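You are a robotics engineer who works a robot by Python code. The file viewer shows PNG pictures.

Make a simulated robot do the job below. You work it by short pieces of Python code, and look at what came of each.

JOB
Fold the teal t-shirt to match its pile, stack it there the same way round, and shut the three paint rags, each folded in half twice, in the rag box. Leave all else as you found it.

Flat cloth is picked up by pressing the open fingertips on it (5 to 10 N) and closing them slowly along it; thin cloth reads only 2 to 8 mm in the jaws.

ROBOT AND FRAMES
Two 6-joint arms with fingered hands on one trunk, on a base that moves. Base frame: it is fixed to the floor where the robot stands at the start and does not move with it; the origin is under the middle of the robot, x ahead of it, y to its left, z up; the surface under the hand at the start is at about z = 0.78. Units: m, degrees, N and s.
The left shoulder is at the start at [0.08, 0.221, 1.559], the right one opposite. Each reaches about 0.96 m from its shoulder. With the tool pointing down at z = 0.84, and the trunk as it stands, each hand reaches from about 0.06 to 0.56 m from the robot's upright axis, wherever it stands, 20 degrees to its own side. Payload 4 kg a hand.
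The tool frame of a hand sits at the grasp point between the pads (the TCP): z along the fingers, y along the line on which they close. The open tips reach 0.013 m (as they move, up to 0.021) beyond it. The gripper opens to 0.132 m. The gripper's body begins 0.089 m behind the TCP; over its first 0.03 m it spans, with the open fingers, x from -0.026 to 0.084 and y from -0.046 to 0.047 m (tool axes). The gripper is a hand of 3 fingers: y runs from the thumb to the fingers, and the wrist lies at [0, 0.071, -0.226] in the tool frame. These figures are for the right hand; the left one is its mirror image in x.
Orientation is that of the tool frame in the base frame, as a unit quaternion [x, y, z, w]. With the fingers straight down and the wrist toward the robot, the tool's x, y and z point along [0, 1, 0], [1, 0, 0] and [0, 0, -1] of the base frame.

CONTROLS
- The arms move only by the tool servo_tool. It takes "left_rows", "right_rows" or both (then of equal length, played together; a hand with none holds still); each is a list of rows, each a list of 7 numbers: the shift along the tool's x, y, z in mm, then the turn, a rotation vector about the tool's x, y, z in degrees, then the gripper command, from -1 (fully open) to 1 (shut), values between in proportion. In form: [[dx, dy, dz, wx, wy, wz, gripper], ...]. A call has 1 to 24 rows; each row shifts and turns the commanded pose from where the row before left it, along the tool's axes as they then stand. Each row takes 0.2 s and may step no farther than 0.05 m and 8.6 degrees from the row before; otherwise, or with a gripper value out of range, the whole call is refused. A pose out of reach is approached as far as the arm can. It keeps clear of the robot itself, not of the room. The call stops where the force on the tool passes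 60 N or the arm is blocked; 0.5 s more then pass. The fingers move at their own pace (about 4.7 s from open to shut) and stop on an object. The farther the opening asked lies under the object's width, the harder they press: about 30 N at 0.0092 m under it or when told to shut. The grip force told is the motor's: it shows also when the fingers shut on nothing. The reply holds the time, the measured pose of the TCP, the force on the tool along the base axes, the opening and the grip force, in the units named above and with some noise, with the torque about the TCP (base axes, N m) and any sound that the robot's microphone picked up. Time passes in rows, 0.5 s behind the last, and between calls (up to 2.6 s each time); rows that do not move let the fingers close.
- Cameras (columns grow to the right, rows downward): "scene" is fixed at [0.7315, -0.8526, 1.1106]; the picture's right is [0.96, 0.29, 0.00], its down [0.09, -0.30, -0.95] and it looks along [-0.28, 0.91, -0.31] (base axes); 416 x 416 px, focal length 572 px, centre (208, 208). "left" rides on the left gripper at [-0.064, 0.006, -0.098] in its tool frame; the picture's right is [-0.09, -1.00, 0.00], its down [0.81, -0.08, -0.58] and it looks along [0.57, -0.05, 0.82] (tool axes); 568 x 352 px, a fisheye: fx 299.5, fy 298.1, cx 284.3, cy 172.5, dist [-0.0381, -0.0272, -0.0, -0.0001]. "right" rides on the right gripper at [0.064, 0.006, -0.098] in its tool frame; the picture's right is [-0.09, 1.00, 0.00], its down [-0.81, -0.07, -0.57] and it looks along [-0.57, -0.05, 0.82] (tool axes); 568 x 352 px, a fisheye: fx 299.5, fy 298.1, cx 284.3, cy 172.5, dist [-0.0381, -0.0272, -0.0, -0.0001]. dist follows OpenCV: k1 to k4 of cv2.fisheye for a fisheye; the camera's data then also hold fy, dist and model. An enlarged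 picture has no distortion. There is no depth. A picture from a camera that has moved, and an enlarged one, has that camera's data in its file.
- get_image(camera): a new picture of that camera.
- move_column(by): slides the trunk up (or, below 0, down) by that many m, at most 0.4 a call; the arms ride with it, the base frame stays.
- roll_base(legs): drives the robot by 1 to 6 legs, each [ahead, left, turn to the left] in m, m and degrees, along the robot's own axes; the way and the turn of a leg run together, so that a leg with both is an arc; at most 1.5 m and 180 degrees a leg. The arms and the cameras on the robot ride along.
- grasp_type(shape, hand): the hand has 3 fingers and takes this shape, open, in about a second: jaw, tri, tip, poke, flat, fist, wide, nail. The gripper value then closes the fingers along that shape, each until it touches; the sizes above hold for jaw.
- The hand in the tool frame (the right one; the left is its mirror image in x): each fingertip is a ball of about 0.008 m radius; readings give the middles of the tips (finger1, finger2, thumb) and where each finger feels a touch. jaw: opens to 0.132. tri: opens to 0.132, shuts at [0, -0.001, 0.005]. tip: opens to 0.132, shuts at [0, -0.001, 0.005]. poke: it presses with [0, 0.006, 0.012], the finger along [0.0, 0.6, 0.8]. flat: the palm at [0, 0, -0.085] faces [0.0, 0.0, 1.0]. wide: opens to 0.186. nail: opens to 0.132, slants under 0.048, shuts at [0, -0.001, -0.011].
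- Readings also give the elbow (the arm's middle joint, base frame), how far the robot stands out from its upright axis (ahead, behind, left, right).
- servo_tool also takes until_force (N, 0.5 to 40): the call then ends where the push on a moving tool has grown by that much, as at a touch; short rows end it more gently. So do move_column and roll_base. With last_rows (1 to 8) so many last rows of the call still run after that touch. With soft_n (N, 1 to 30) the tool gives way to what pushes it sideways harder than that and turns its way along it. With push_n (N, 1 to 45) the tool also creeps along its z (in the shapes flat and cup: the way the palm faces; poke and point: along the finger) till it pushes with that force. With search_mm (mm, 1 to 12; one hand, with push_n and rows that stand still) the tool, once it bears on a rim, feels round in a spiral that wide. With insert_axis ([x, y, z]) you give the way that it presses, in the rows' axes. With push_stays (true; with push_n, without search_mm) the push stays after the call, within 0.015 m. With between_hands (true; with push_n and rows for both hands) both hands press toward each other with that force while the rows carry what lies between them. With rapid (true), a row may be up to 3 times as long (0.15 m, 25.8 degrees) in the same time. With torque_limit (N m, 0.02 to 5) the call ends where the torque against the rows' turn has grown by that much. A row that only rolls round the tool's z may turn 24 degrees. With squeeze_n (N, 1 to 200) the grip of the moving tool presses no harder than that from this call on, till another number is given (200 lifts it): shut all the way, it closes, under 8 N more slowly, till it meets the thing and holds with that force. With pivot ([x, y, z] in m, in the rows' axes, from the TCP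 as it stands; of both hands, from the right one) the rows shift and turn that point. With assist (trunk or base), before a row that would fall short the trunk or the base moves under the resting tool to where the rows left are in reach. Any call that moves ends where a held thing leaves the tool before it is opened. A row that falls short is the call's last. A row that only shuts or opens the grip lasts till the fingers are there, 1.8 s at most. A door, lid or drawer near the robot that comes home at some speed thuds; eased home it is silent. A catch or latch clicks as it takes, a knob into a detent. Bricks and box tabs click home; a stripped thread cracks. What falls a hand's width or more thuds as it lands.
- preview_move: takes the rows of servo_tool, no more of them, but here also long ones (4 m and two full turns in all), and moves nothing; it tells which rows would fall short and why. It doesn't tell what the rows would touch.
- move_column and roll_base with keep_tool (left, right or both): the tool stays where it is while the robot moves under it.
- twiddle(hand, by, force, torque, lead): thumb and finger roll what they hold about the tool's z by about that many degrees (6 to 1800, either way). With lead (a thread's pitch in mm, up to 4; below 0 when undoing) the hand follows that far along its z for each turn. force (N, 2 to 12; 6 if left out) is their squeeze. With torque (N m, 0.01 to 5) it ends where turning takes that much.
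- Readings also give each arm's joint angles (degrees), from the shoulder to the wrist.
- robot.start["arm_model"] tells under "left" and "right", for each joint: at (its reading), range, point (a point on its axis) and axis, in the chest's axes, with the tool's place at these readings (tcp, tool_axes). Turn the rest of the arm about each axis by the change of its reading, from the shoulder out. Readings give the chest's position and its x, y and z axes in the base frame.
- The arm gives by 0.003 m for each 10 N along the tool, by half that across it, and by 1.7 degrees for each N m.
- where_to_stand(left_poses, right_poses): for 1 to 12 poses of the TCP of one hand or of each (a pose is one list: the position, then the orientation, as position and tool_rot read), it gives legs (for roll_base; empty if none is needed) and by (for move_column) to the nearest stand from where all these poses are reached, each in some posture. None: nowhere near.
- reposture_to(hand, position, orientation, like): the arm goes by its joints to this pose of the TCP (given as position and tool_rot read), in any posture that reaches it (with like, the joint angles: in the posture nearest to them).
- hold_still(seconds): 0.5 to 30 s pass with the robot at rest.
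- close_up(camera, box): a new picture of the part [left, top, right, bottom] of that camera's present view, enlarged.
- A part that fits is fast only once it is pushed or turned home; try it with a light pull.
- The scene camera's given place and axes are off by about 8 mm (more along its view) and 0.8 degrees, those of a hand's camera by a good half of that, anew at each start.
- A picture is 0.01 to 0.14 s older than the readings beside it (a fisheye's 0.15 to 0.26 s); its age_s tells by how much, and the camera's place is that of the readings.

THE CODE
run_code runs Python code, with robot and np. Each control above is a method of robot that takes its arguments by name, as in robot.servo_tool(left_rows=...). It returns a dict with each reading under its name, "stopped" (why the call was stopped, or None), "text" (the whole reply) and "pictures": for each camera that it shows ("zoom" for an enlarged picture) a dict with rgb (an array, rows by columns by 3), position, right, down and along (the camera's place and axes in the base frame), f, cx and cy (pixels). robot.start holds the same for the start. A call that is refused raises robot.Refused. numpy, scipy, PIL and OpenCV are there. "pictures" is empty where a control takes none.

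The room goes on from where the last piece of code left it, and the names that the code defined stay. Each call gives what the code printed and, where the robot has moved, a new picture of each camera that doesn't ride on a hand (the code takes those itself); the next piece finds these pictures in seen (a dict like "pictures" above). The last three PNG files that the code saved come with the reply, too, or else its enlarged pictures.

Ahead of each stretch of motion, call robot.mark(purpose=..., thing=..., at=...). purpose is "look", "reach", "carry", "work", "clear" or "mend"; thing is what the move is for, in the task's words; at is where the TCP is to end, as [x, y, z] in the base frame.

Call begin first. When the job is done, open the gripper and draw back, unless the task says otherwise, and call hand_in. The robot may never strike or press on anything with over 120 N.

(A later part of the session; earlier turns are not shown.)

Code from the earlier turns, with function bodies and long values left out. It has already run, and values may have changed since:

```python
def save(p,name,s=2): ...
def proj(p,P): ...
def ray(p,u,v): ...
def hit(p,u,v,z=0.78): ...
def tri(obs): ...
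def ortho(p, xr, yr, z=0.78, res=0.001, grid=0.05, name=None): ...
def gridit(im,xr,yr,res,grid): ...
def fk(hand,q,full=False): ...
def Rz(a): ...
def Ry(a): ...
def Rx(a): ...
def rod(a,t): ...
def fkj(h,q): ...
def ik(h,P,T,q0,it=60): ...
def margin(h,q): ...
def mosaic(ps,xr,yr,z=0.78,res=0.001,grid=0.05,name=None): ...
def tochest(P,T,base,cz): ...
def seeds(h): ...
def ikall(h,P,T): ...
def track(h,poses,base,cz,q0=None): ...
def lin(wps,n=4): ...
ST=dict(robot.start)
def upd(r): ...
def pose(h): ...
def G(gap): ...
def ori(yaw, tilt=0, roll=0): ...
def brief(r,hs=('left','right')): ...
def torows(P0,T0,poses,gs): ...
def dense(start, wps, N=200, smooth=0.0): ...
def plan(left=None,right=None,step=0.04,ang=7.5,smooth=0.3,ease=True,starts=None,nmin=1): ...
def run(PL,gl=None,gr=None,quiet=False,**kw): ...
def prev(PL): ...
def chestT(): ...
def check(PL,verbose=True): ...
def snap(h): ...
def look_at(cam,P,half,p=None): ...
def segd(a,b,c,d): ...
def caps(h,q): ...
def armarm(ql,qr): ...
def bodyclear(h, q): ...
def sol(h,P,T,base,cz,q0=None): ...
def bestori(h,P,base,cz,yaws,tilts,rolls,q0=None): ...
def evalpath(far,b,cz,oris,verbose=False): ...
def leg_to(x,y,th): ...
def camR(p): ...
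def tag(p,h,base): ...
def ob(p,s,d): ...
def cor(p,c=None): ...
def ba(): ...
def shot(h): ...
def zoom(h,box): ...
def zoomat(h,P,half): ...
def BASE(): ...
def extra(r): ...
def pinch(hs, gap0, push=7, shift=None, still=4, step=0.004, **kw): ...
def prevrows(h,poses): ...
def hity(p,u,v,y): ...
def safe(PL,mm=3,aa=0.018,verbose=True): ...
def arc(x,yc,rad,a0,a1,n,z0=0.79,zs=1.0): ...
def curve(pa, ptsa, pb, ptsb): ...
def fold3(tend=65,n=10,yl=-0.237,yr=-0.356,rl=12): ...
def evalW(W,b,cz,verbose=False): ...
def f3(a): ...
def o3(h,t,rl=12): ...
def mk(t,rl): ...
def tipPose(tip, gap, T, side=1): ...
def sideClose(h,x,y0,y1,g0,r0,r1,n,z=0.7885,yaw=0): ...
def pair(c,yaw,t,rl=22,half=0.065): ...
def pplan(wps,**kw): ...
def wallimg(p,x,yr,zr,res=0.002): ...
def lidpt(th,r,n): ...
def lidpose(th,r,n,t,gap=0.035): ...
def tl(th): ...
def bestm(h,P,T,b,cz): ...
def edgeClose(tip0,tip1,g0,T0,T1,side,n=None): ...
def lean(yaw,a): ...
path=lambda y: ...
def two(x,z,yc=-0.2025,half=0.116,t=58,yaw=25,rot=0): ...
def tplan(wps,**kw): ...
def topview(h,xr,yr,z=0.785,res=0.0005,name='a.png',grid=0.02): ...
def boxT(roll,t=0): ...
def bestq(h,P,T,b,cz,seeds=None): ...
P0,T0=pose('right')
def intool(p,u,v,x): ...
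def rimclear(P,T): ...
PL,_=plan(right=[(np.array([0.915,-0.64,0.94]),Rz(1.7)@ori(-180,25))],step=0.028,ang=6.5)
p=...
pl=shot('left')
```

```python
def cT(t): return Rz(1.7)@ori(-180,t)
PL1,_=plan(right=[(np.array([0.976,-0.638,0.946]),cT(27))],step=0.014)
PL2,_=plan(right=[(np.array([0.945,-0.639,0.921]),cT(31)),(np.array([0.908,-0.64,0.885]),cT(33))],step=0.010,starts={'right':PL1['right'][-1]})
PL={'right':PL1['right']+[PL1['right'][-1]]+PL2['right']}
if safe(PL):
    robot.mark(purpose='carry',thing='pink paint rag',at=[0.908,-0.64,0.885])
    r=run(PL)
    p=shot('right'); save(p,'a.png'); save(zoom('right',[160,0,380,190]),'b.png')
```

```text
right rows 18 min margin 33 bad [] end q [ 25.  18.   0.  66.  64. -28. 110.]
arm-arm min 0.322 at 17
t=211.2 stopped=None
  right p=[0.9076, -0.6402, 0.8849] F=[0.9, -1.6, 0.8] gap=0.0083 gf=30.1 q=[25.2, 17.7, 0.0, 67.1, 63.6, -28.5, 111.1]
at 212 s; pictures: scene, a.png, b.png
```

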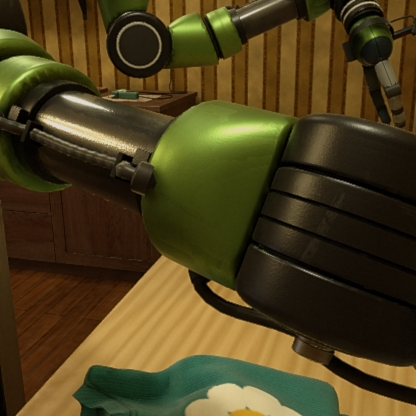

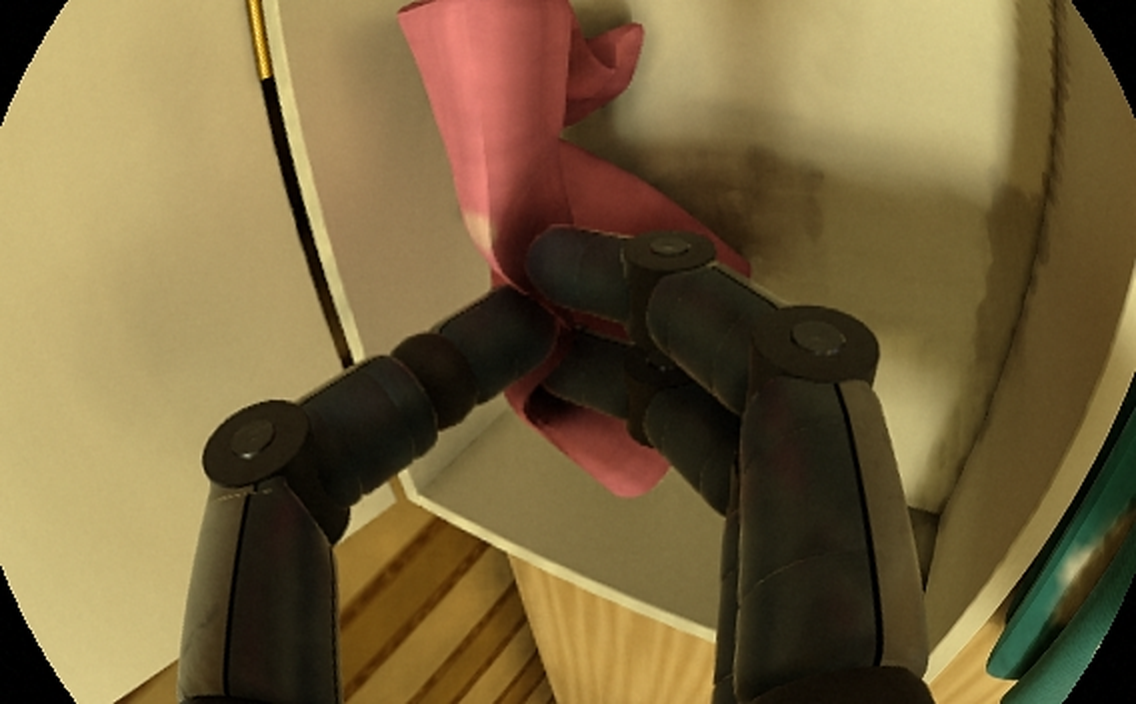

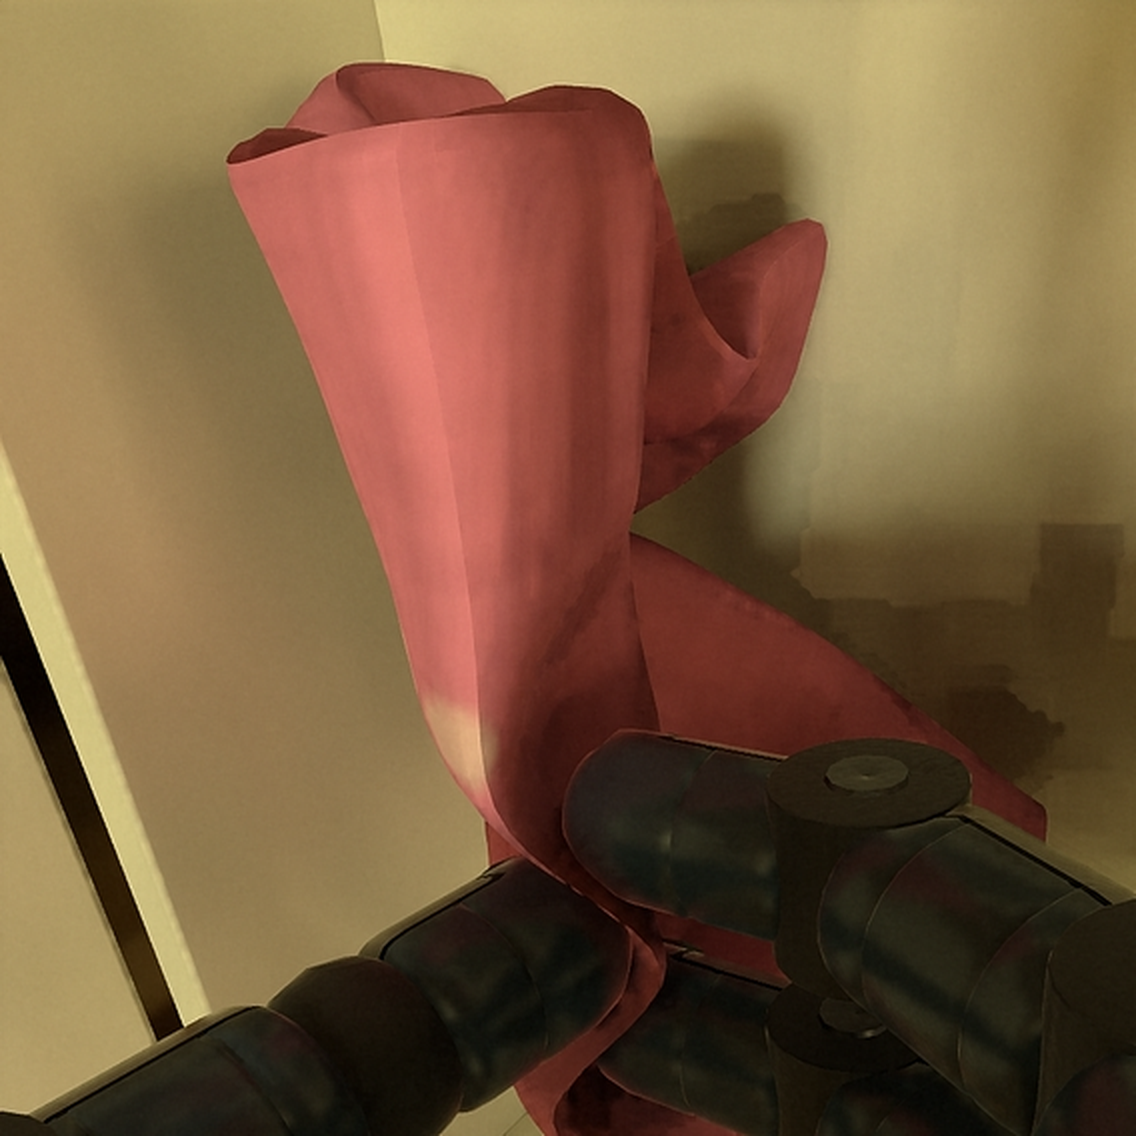

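```python
WC=[([0.885,-0.47,1.03],0,15),([0.885,-0.48,0.945],10,6),([0.887,-0.56,0.915],22,5),([0.889,-0.62,0.87],25,5),([0.89,-0.66,0.83],22,5),([0.89,-0.678,0.81],18,5)]
for b in [(0.2,-0.36),(0.2,-0.42),(0.24,-0.32),(0.24,-0.36),(0.24,-0.42),(0.27,-0.32),(0.27,-0.36),(0.27,-0.42),(0.3,-0.3),(0.3,-0.36)]:
    for cz in (1.37,1.41,1.45):
        print(b,cz,[bestm('right',np.array(P),boxT(rl,t),(b[0]+0.006,b[1],0.5),cz) for P,rl,t in WC])
```

```text
(0.2, -0.36) 1.37 [11, 16, 13, 14, -45, -11]
(0.2, -0.36) 1.41 [15, 20, 17, -20, -18, -99]
(0.2, -0.36) 1.45 [19, 24, 21, -15, -99, -36]
(0.2, -0.42) 1.37 [15, 20, 18, 17, 14, 6]
(0.2, -0.42) 1.41 [19, 24, 21, 17, -11, -13]
(0.2, -0.42) 1.45 [24, 29, 24, -12, -99, -24]
(0.24, -0.32) 1.37 [6, 10, 7, 7, 12, 7]
(0.24, -0.32) 1.41 [10, 14, 10, 12, -13, -12]
(0.24, -0.32) 1.45 [14, 18, 14, -31, -34, -24]
(0.24, -0.36) 1.37 [8, 13, 10, 9, 12, 15]
(0.24, -0.36) 1.41 [12, 17, 13, 13, 6, -31]
(0.24, -0.36) 1.45 [17, 21, 16, 13, -13, -17]
(0.24, -0.42) 1.37 [12, 18, 15, 13, 15, 16]
(0.24, -0.42) 1.41 [16, 22, 18, 17, 19, 18]
(0.24, -0.42) 1.45 [21, 26, 21, 21, -29, -8]
(0.27, -0.32) 1.37 [4, 8, 5, 4, 7, 9]
(0.27, -0.32) 1.41 [8, 12, 8, 8, 13, 8]
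(0.27, -0.32) 1.45 [12, 16, 11, 12, -9, -13]
(0.27, -0.36) 1.37 [6, 11, 8, 7, 8, 10]
(0.27, -0.36) 1.41 [11, 15, 11, 10, 13, 16]
(0.27, -0.36) 1.45 [15, 19, 14, 14, 4, -38]
(0.27, -0.42) 1.37 [10, 16, 13, 11, 12, 13]
(0.27, -0.42) 1.41 [15, 20, 16, 14, 16, 18]
(0.27, -0.42) 1.45 [19, 24, 19, 18, 21, 17]
(0.3, -0.3) 1.37 [1, 5, 1, 0, 3, 5]
(0.3, -0.3) 1.41 [5, 9, 4, 4, 7, 11]
(0.3, -0.3) 1.45 [9, 13, 7, 8, 3, -42]
(0.3, -0.36) 1.37 [5, 10, 6, 4, 5, 7]
(0.3, -0.36) 1.41 [9, 14, 9, 7, 9, 12]
(0.3, -0.36) 1.45 [14, 18, 12, 11, 14, 18]
at 212 s; pictures: none, as the robot has not moved
```

```python
print([bestm('right',np.array(P),boxT(rl,t),(0.286,-0.40,0.5),1.45) for P,rl,t in WC])
PL,_=plan(right=[(np.array([0.895,-0.635,0.99]),ori(-160,20)),(np.array([0.885,-0.58,1.04]),ori(-120,17)),(np.array([0.875,-0.46,1.03]),boxT(0,15))],step=0.028,ang=7)
if safe(PL):
    robot.mark(purpose='mend',thing='pink paint rag',at=[0.875,-0.46,1.03])
    r=run(PL)
    p=shot('right'); save(p,'a.png'); save(shot('left'),'b.png')
```

```text
[18, 22, 17, 15, 18, 18]
right rows 15 min margin 11 bad [] end q [  10.   30.    0.   84.   44. -104.   88.]
arm-arm min 0.322 at 14
t=215.2 stopped=None
  right p=[0.8748, -0.4595, 1.0307] F=[0.3, -1.0, 0.6] gap=0.0081 gf=30.1 q=[10.2, 29.0, 0.0, 85.7, 44.0, -104.2, 88.1]
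at 216 s; pictures: scene, a.png, b.png
```

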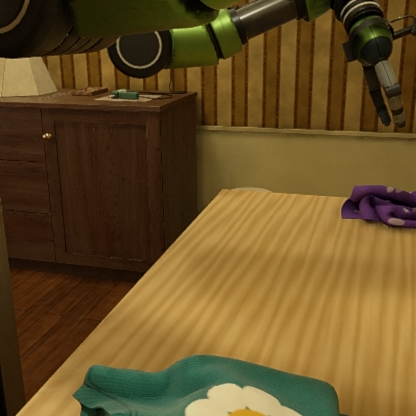

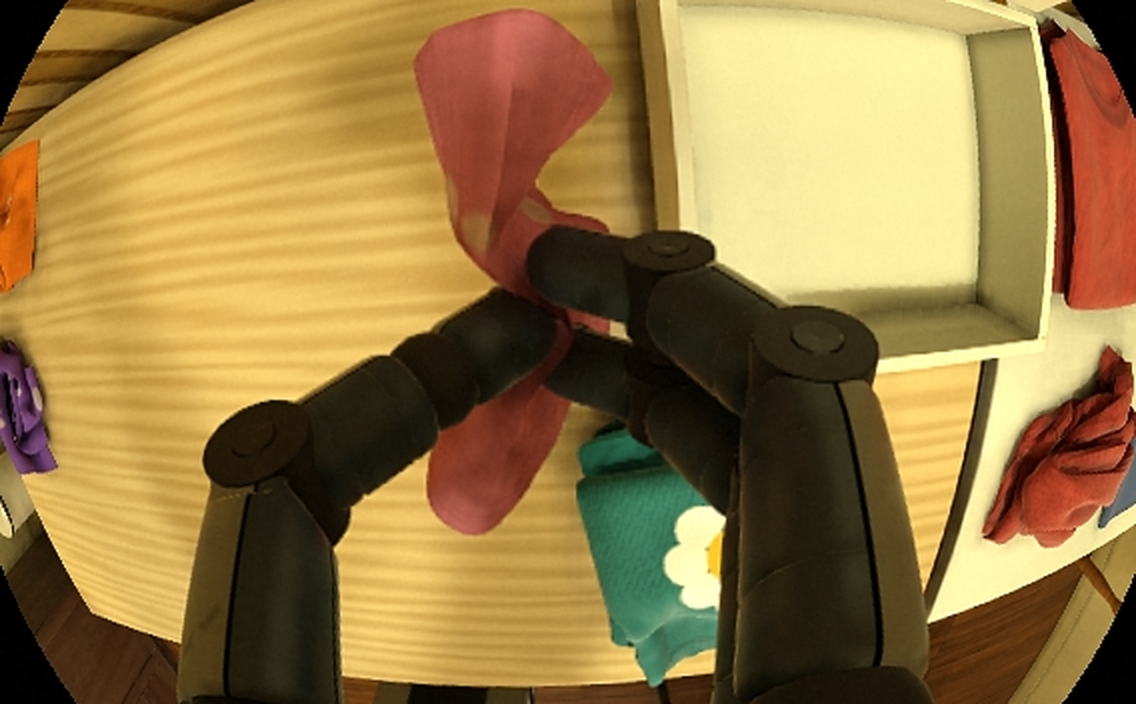

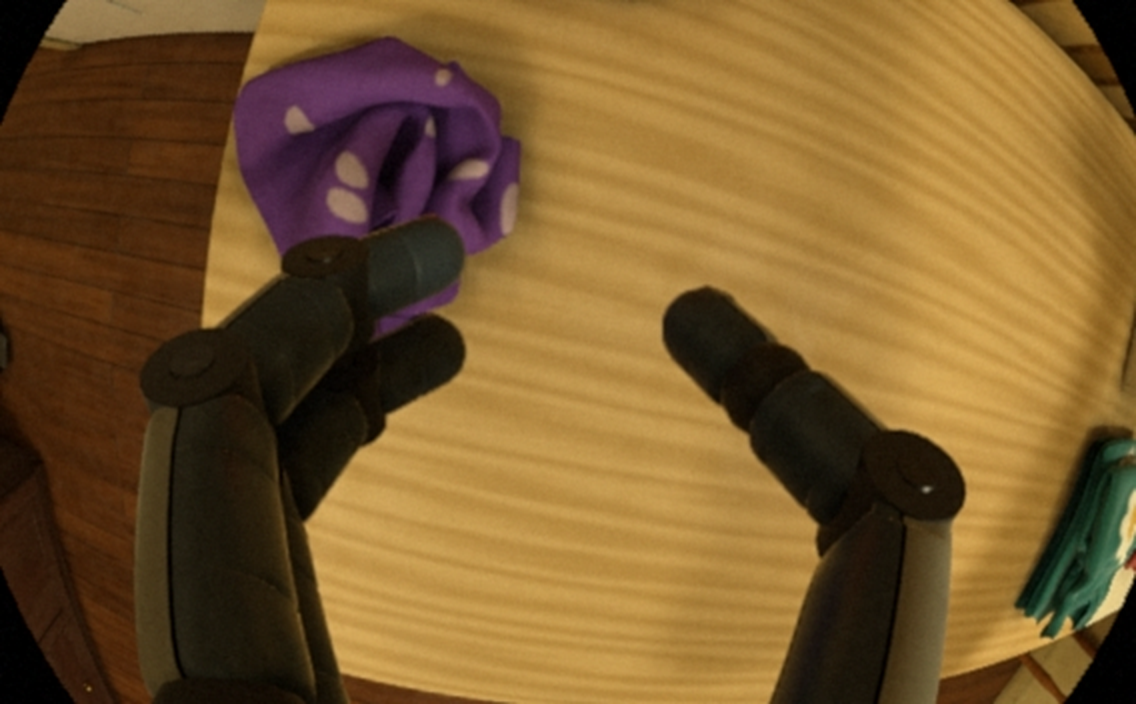

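```python
robot.mark(purpose='carry',thing='pink paint rag',at=[0.875,-0.46,1.03])
r=upd(robot.roll_base(legs=[leg_to(0.28,-0.40,0.5)],keep_tool='right')); brief(r); extra(r)
print(ST['robot x, y, heading'],ST['chest position'])
pl=shot('left'); save(pl,'b.png'); save(shot('right'),'a.png'); print(proj(pl,np.array([0.875,-0.46,0.95]))*2)
```

```text
t=220.7 stopped=None
  left p=[0.826, -0.0987, 0.9702] F=[0.6, 0.1, -0.1] gap=0.0394 gf=0.0 q=[22.1, 4.4, 0.0, 108.2, 47.6, -98.2, 83.4]
  right p=[0.8736, -0.4606, 1.031] F=[0.7, -1.1, 0.3] gap=0.0081 gf=30.0 q=[-10.8, 17.3, 0.0, 104.0, 37.6, -97.0, 106.8]
  >> ['stops so far: 1']
[0.282, -0.4013, 0.5] [0.2846, -0.402, 1.4507]
[1172.5832  389.7707]
at 221 s; pictures: scene, b.png, a.png
```

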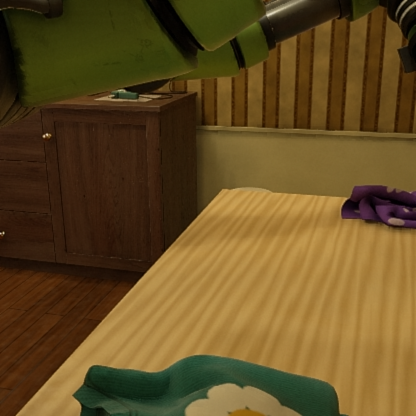

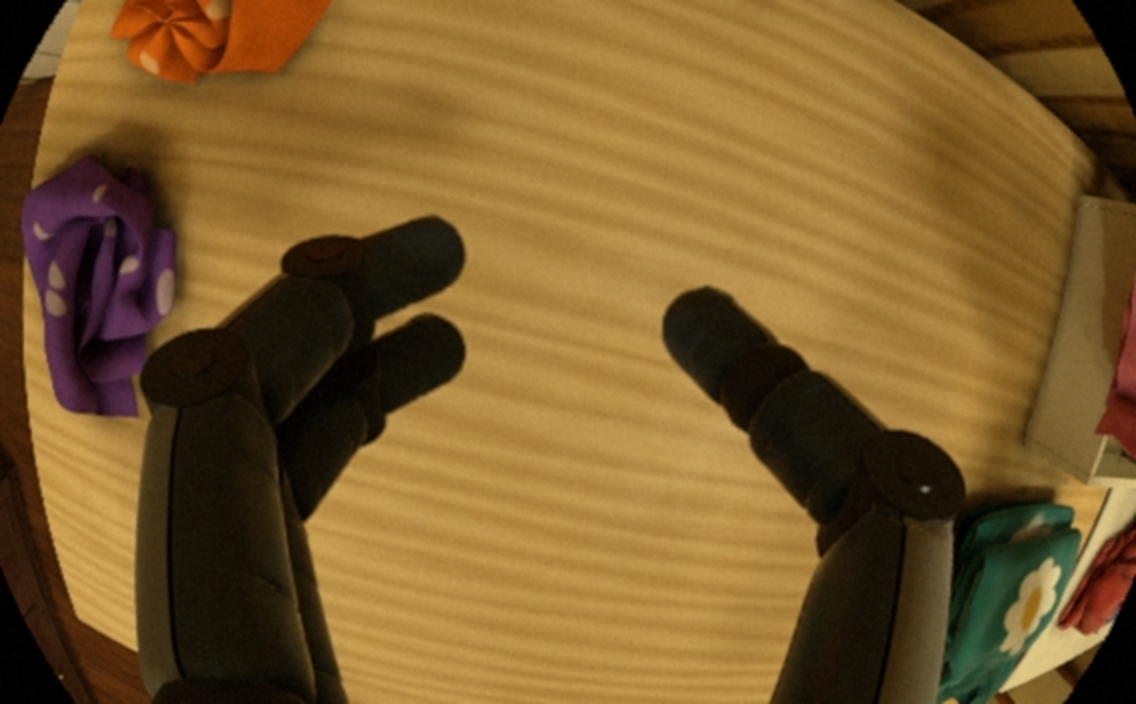

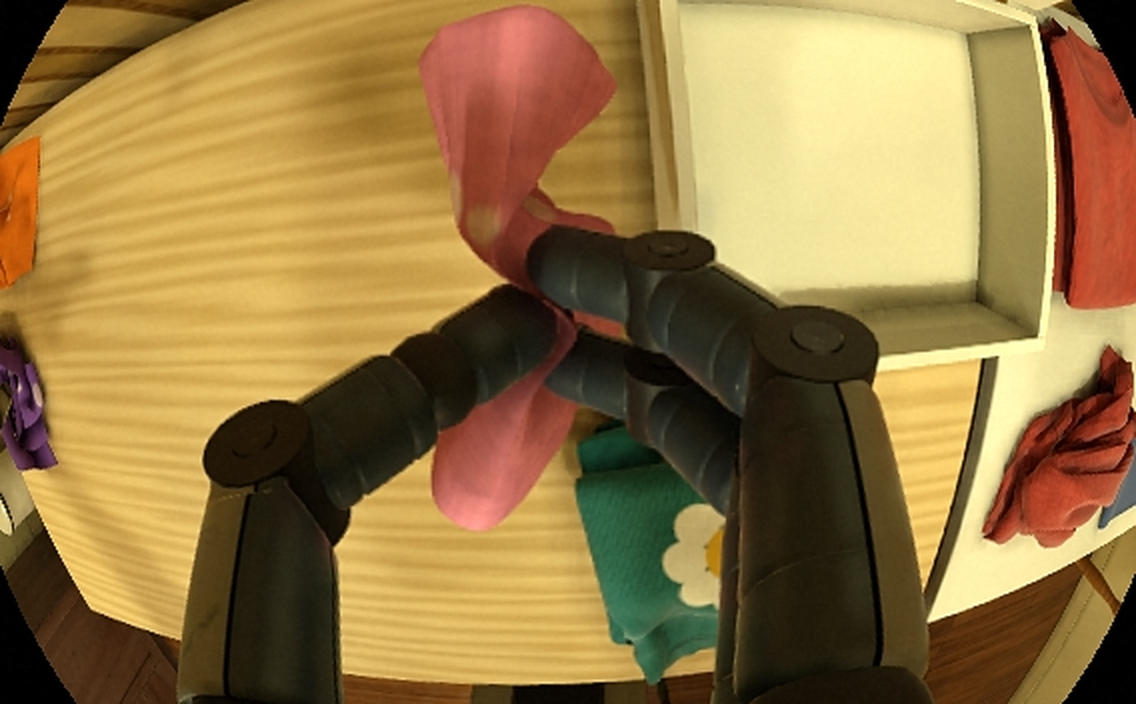

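```python
WC=[([0.888,-0.465,0.948],8,4),([0.89,-0.535,0.915],24,3),([0.892,-0.60,0.885],30,3)]
PL,_=plan(right=[(np.array(P),boxT(rl,t)) for P,rl,t in WC],step=0.015,ang=6)
if safe(PL):
    robot.mark(purpose='carry',thing='pink paint rag',at=[0.892,-0.60,0.885])
    r=run(PL)
    p=shot('right'); save(p,'a.png'); save(zoomat('left',[0.89,-0.54,0.87],50),'b.png')
```

```text
right rows 17 min margin 14 bad [] end q [  16.   29.    0.   51.   67. -101.   72.]
arm-arm min 0.261 at 0
t=224.9 stopped=None
  right p=[0.8918, -0.6008, 0.8848] F=[-0.3, -0.6, 1.6] gap=0.0081 gf=29.6 q=[16.6, 28.0, 0.0, 52.7, 67.8, -101.1, 72.8]
at 225 s; pictures: scene, a.png, b.png
```

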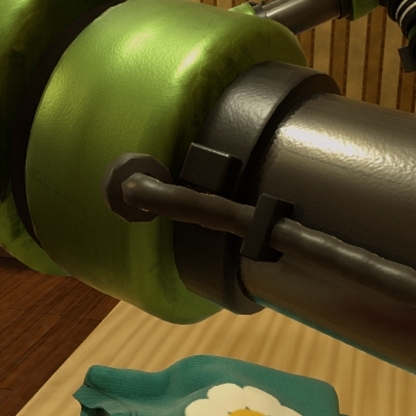

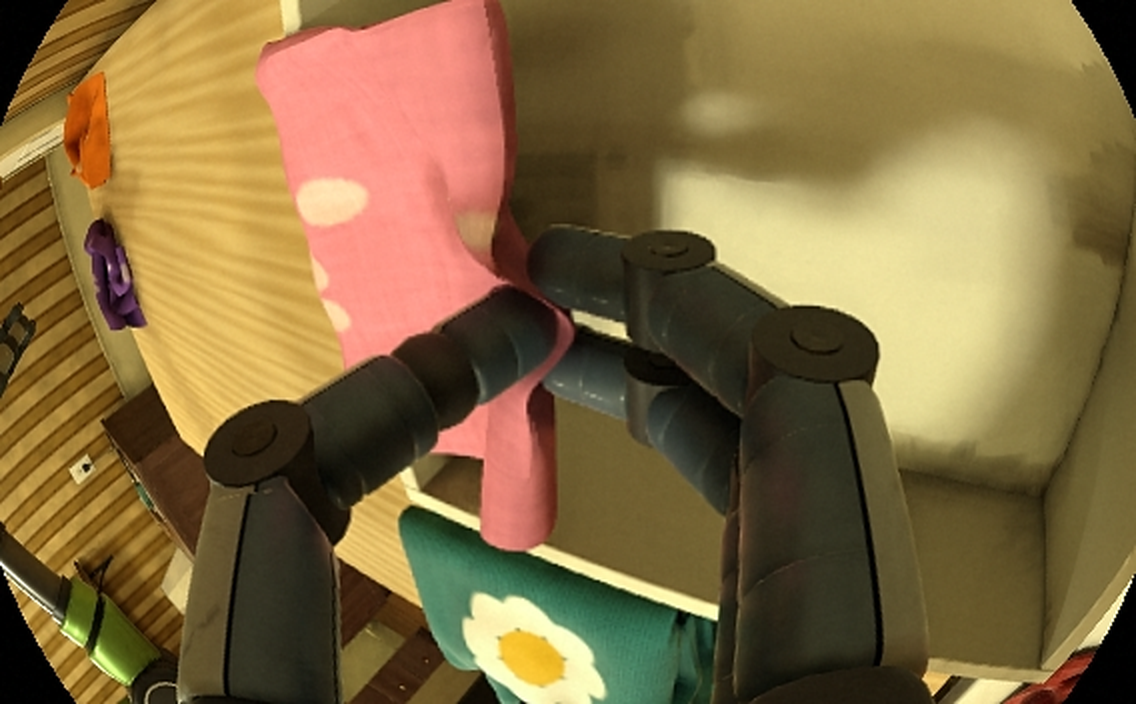

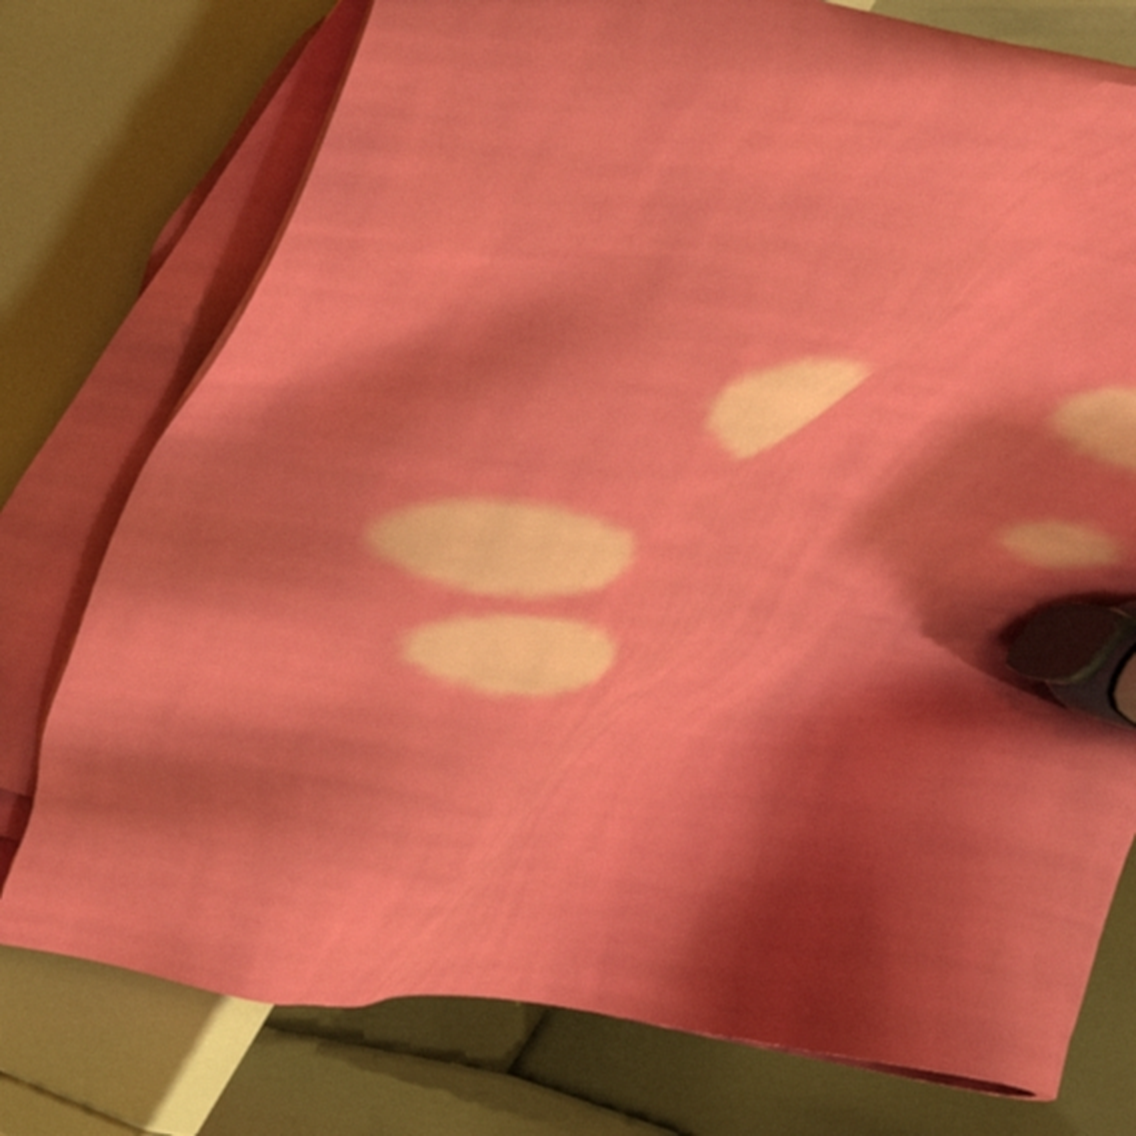

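```python
WC=[([0.893,-0.642,0.835],25,2),([0.894,-0.68,0.809],14,2)]
PL,_=plan(right=[(np.array(P),boxT(rl,t)) for P,rl,t in WC],step=0.012,ang=5)
if safe(PL):
    robot.mark(purpose='carry',thing='pink paint rag',at=[0.894,-0.68,0.809])
    r=run(PL)
    p=shot('right'); save(p,'a.png'); save(zoom('right',[60,0,330,270]),'b.png')
```

```text
right rows 11 min margin 14 bad [] end q [ 19.  37.   0.  31.  50. -91.  59.]
arm-arm min 0.322 at 0
t=228.1 stopped=None
  right p=[0.8947, -0.6803, 0.8097] F=[-0.5, -0.5, 1.2] gap=0.0081 gf=30.0 q=[19.1, 35.1, 0.0, 34.9, 50.0, -92.3, 60.7]
at 228 s; pictures: scene, a.png, b.png
```

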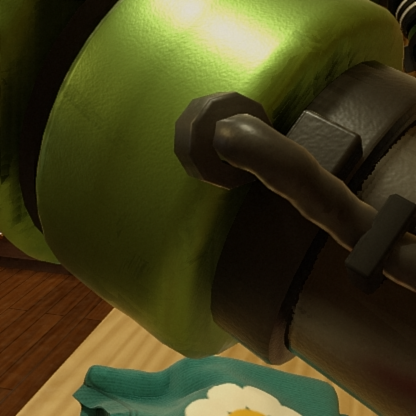

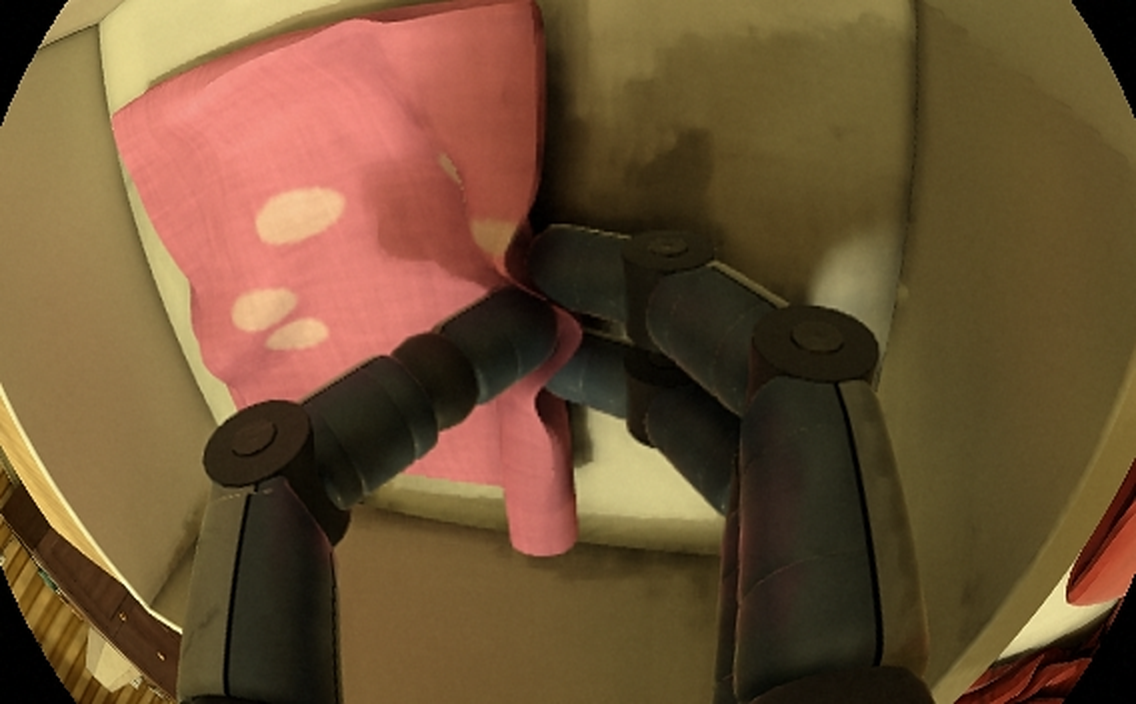

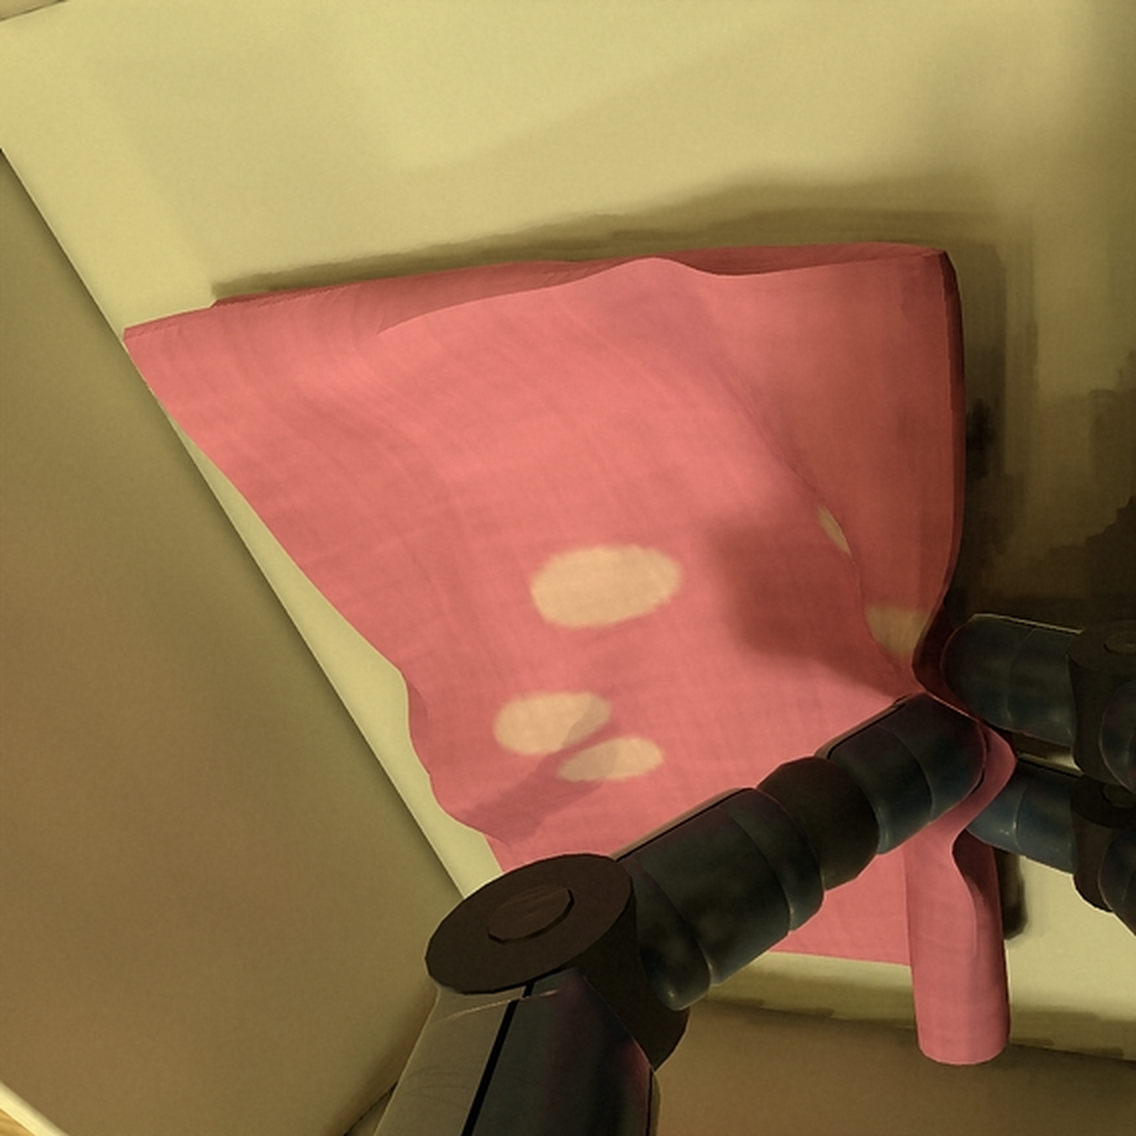

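```python
P0,T0=pose('right')
rel=[(P0+np.array([0,-0.0015*k,0.002*k]),Rx(-0.8*k)@T0) for k in range(1,5)]
PL2,_=plan(right=[(np.array([0.893,-0.68,0.865]),boxT(6,5)),(np.array([0.885,-0.64,0.96]),boxT(0,15))],step=0.025,starts={'right':rel[-1]})
PL={'right':rel+[rel[-1]]*2+PL2['right']}
gs=[G(0.014),G(0.02),G(0.026),G(0.032)]+[G(0.035)]*(len(PL['right'])-4)
if safe(PL):
    robot.mark(purpose='clear',thing='pink paint rag',at=[0.885,-0.64,0.96])
    r=run(PL,gr=gs)
    p=shot('right'); save(p,'b.png'); _=topview('right',(0.77,1.02),(-0.78,-0.50),z=0.797,res=0.0003,name='a.png')
```

```text
right rows 14 min margin 14 bad [] end q [  11.   16.    0.   93.   43. -101.   84.]
arm-arm min 0.322 at 13
t=231.5 stopped=None
  right p=[0.8838, -0.6397, 0.9599] F=[-0.1, -1.3, 0.3] gap=0.034 gf=0.0 q=[11.1, 15.4, 0.0, 94.4, 43.1, -101.4, 83.8]
at 232 s; pictures: scene, b.png, a.png
```

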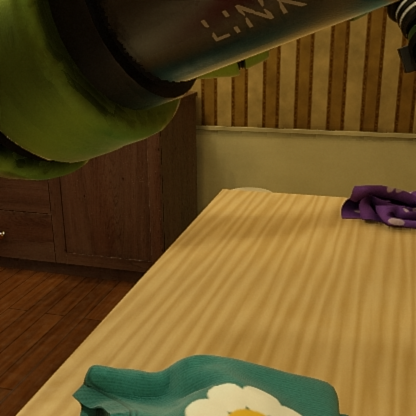

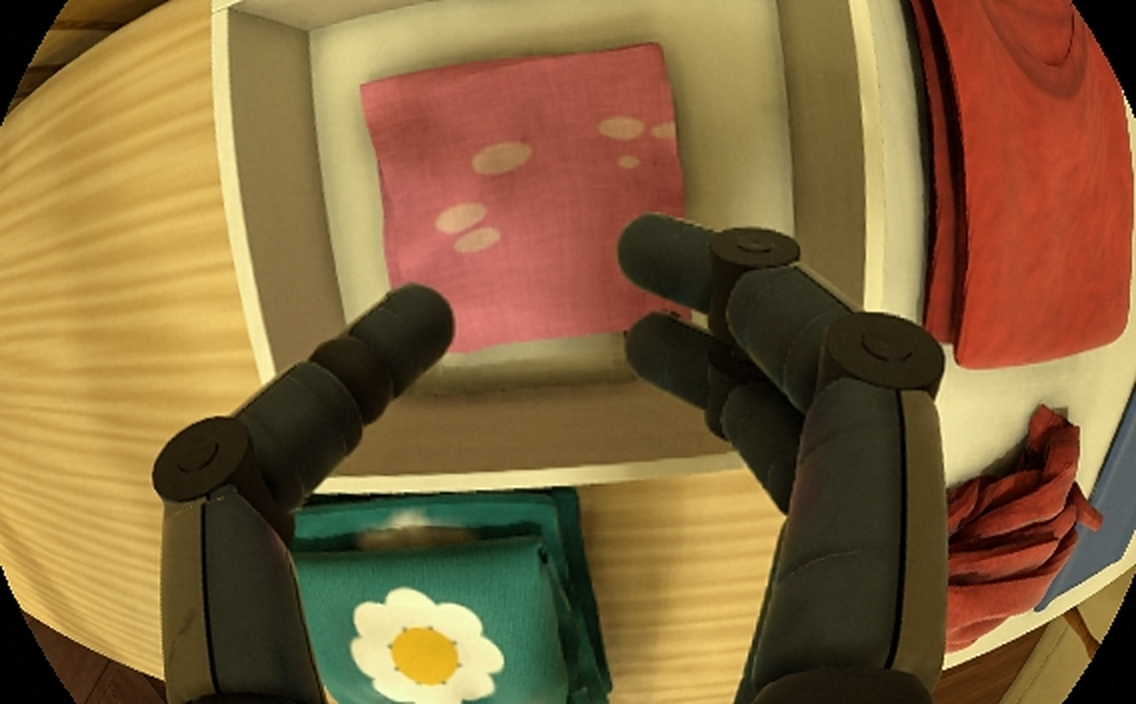

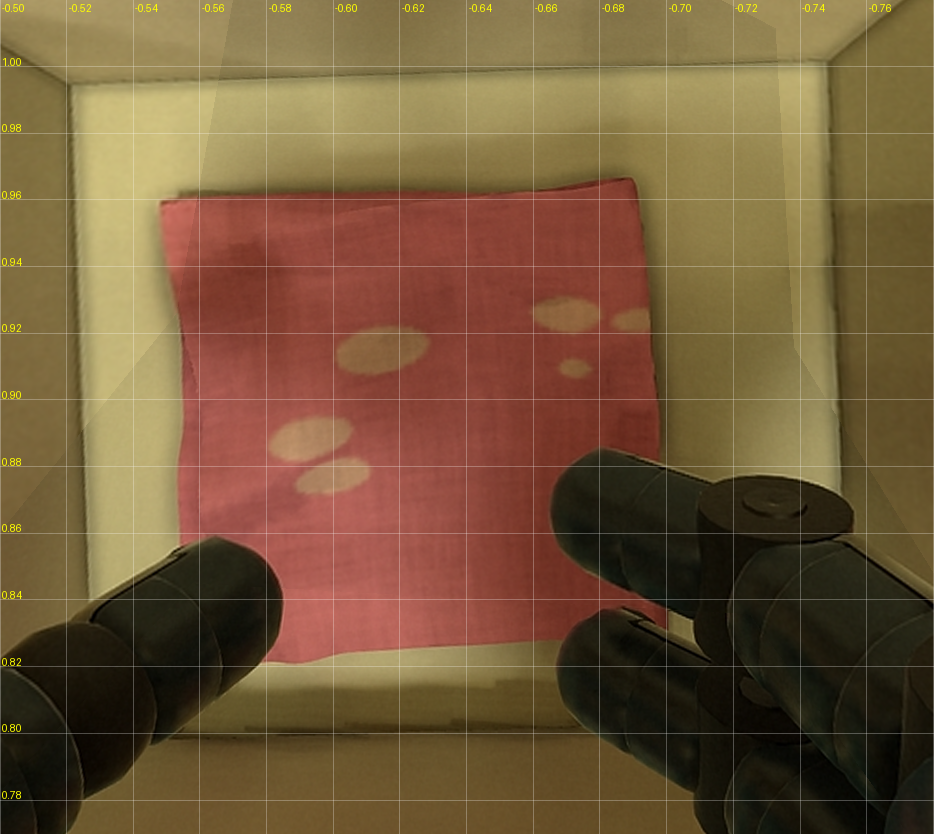

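```python
zl1=zoom('left',[0,70,110,220]); save(zl1,'a.png')
zs1=zoom('scene',[335,165,416,246]); save(zs1,'b.png')
zl2=zoom('left',[45,0,175,60]); save(zl2,'c.png')
```

```text
at 232 s; pictures: a.png, b.png, c.png
```

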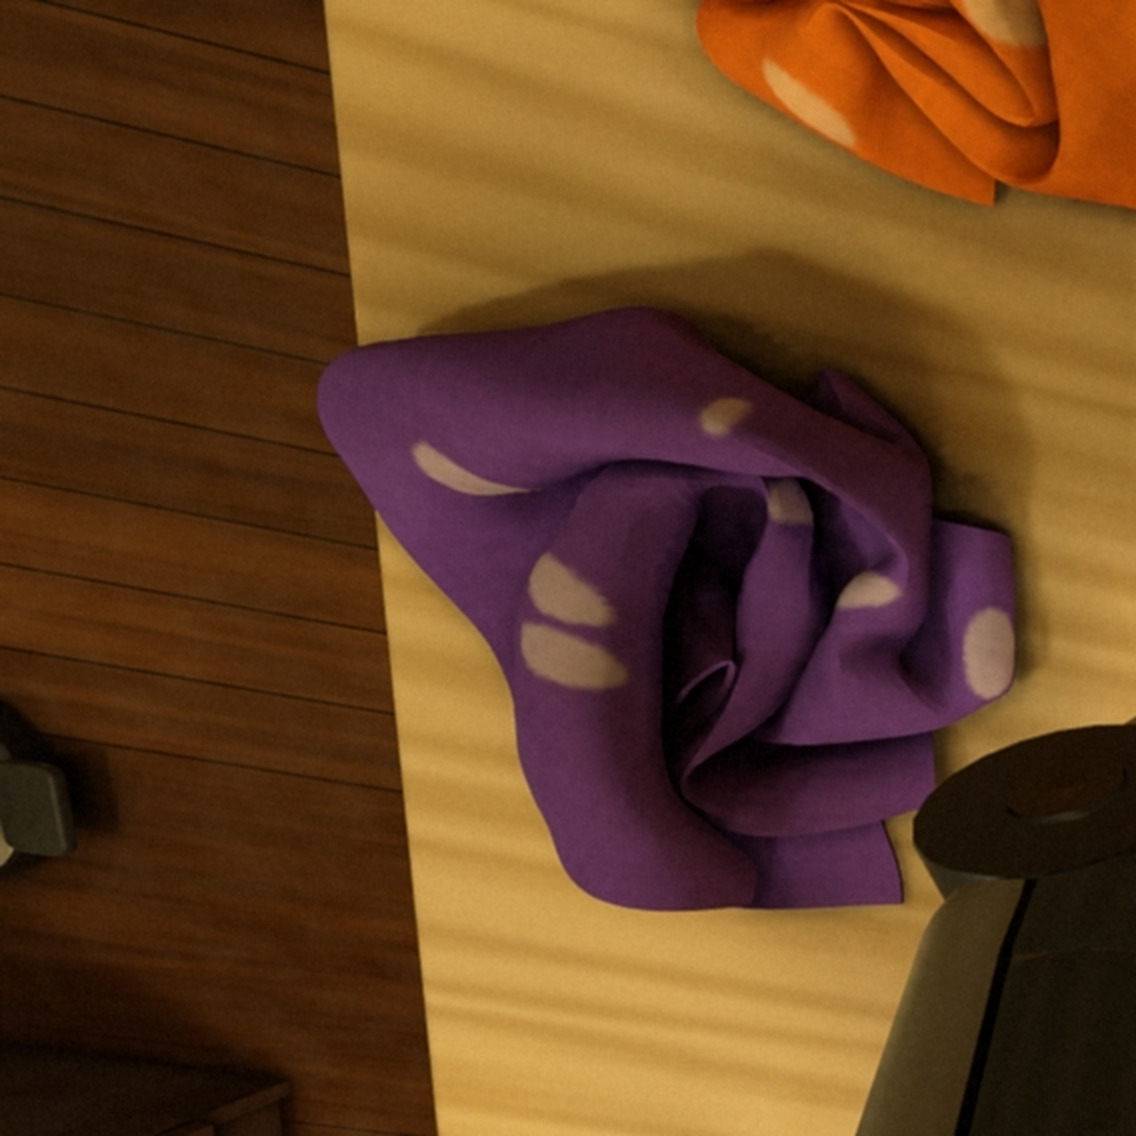

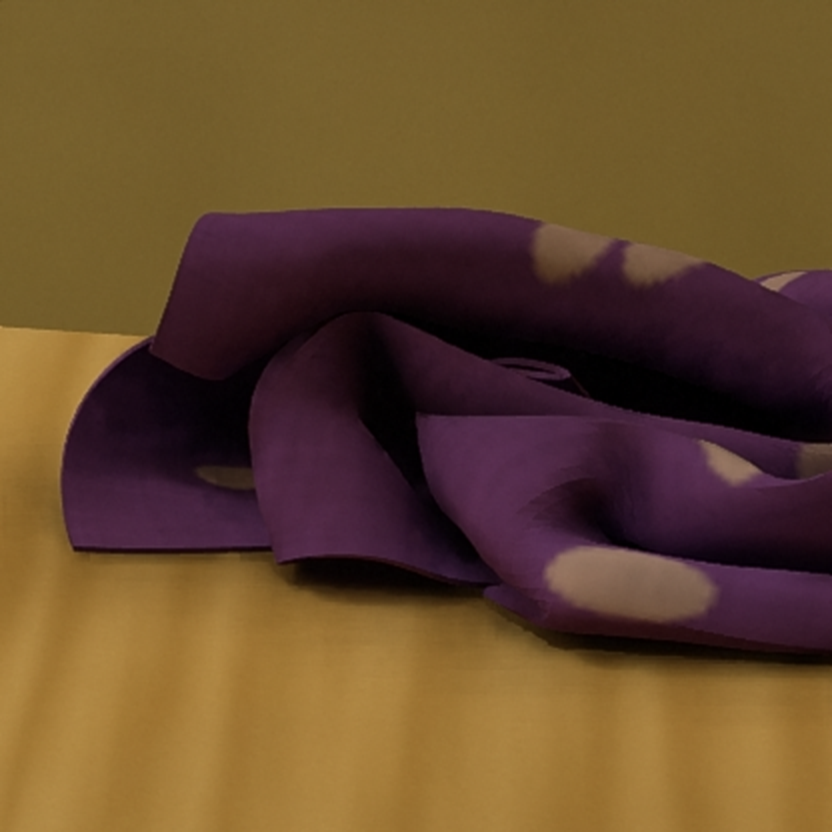

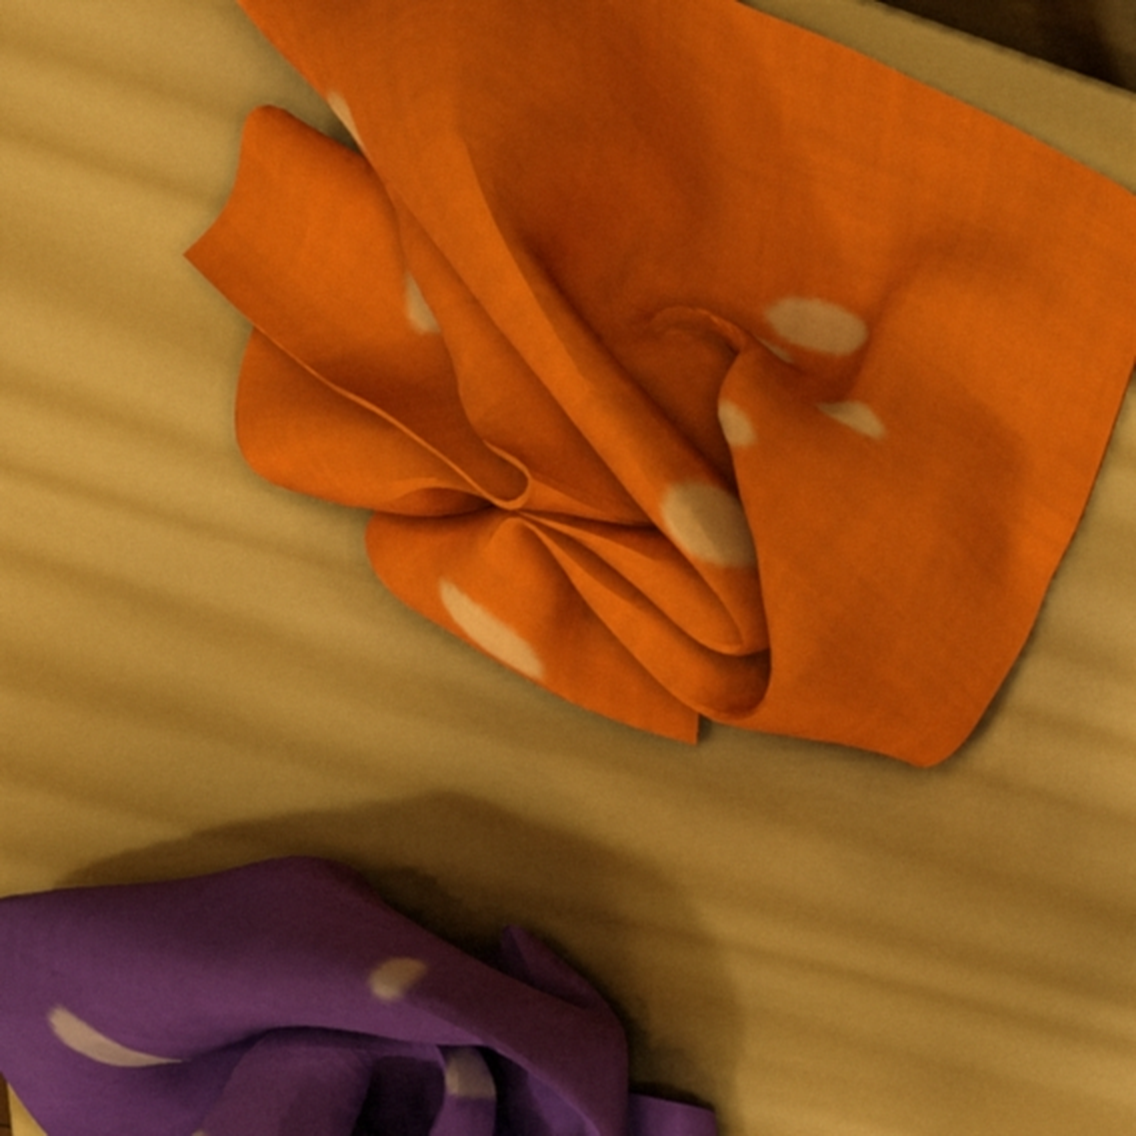

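```python
zl1=zoom('left',[50,160,100,215]); save(zl1,'a.png')
zs1=zoom('scene',[335,180,400,235]); save(zs1,'b.png')
print(zl1['rgb'].shape,zs1['rgb'].shape)
```

```text
(568, 568, 3) (416, 416, 3)
at 232 s; pictures: a.png, b.png
```

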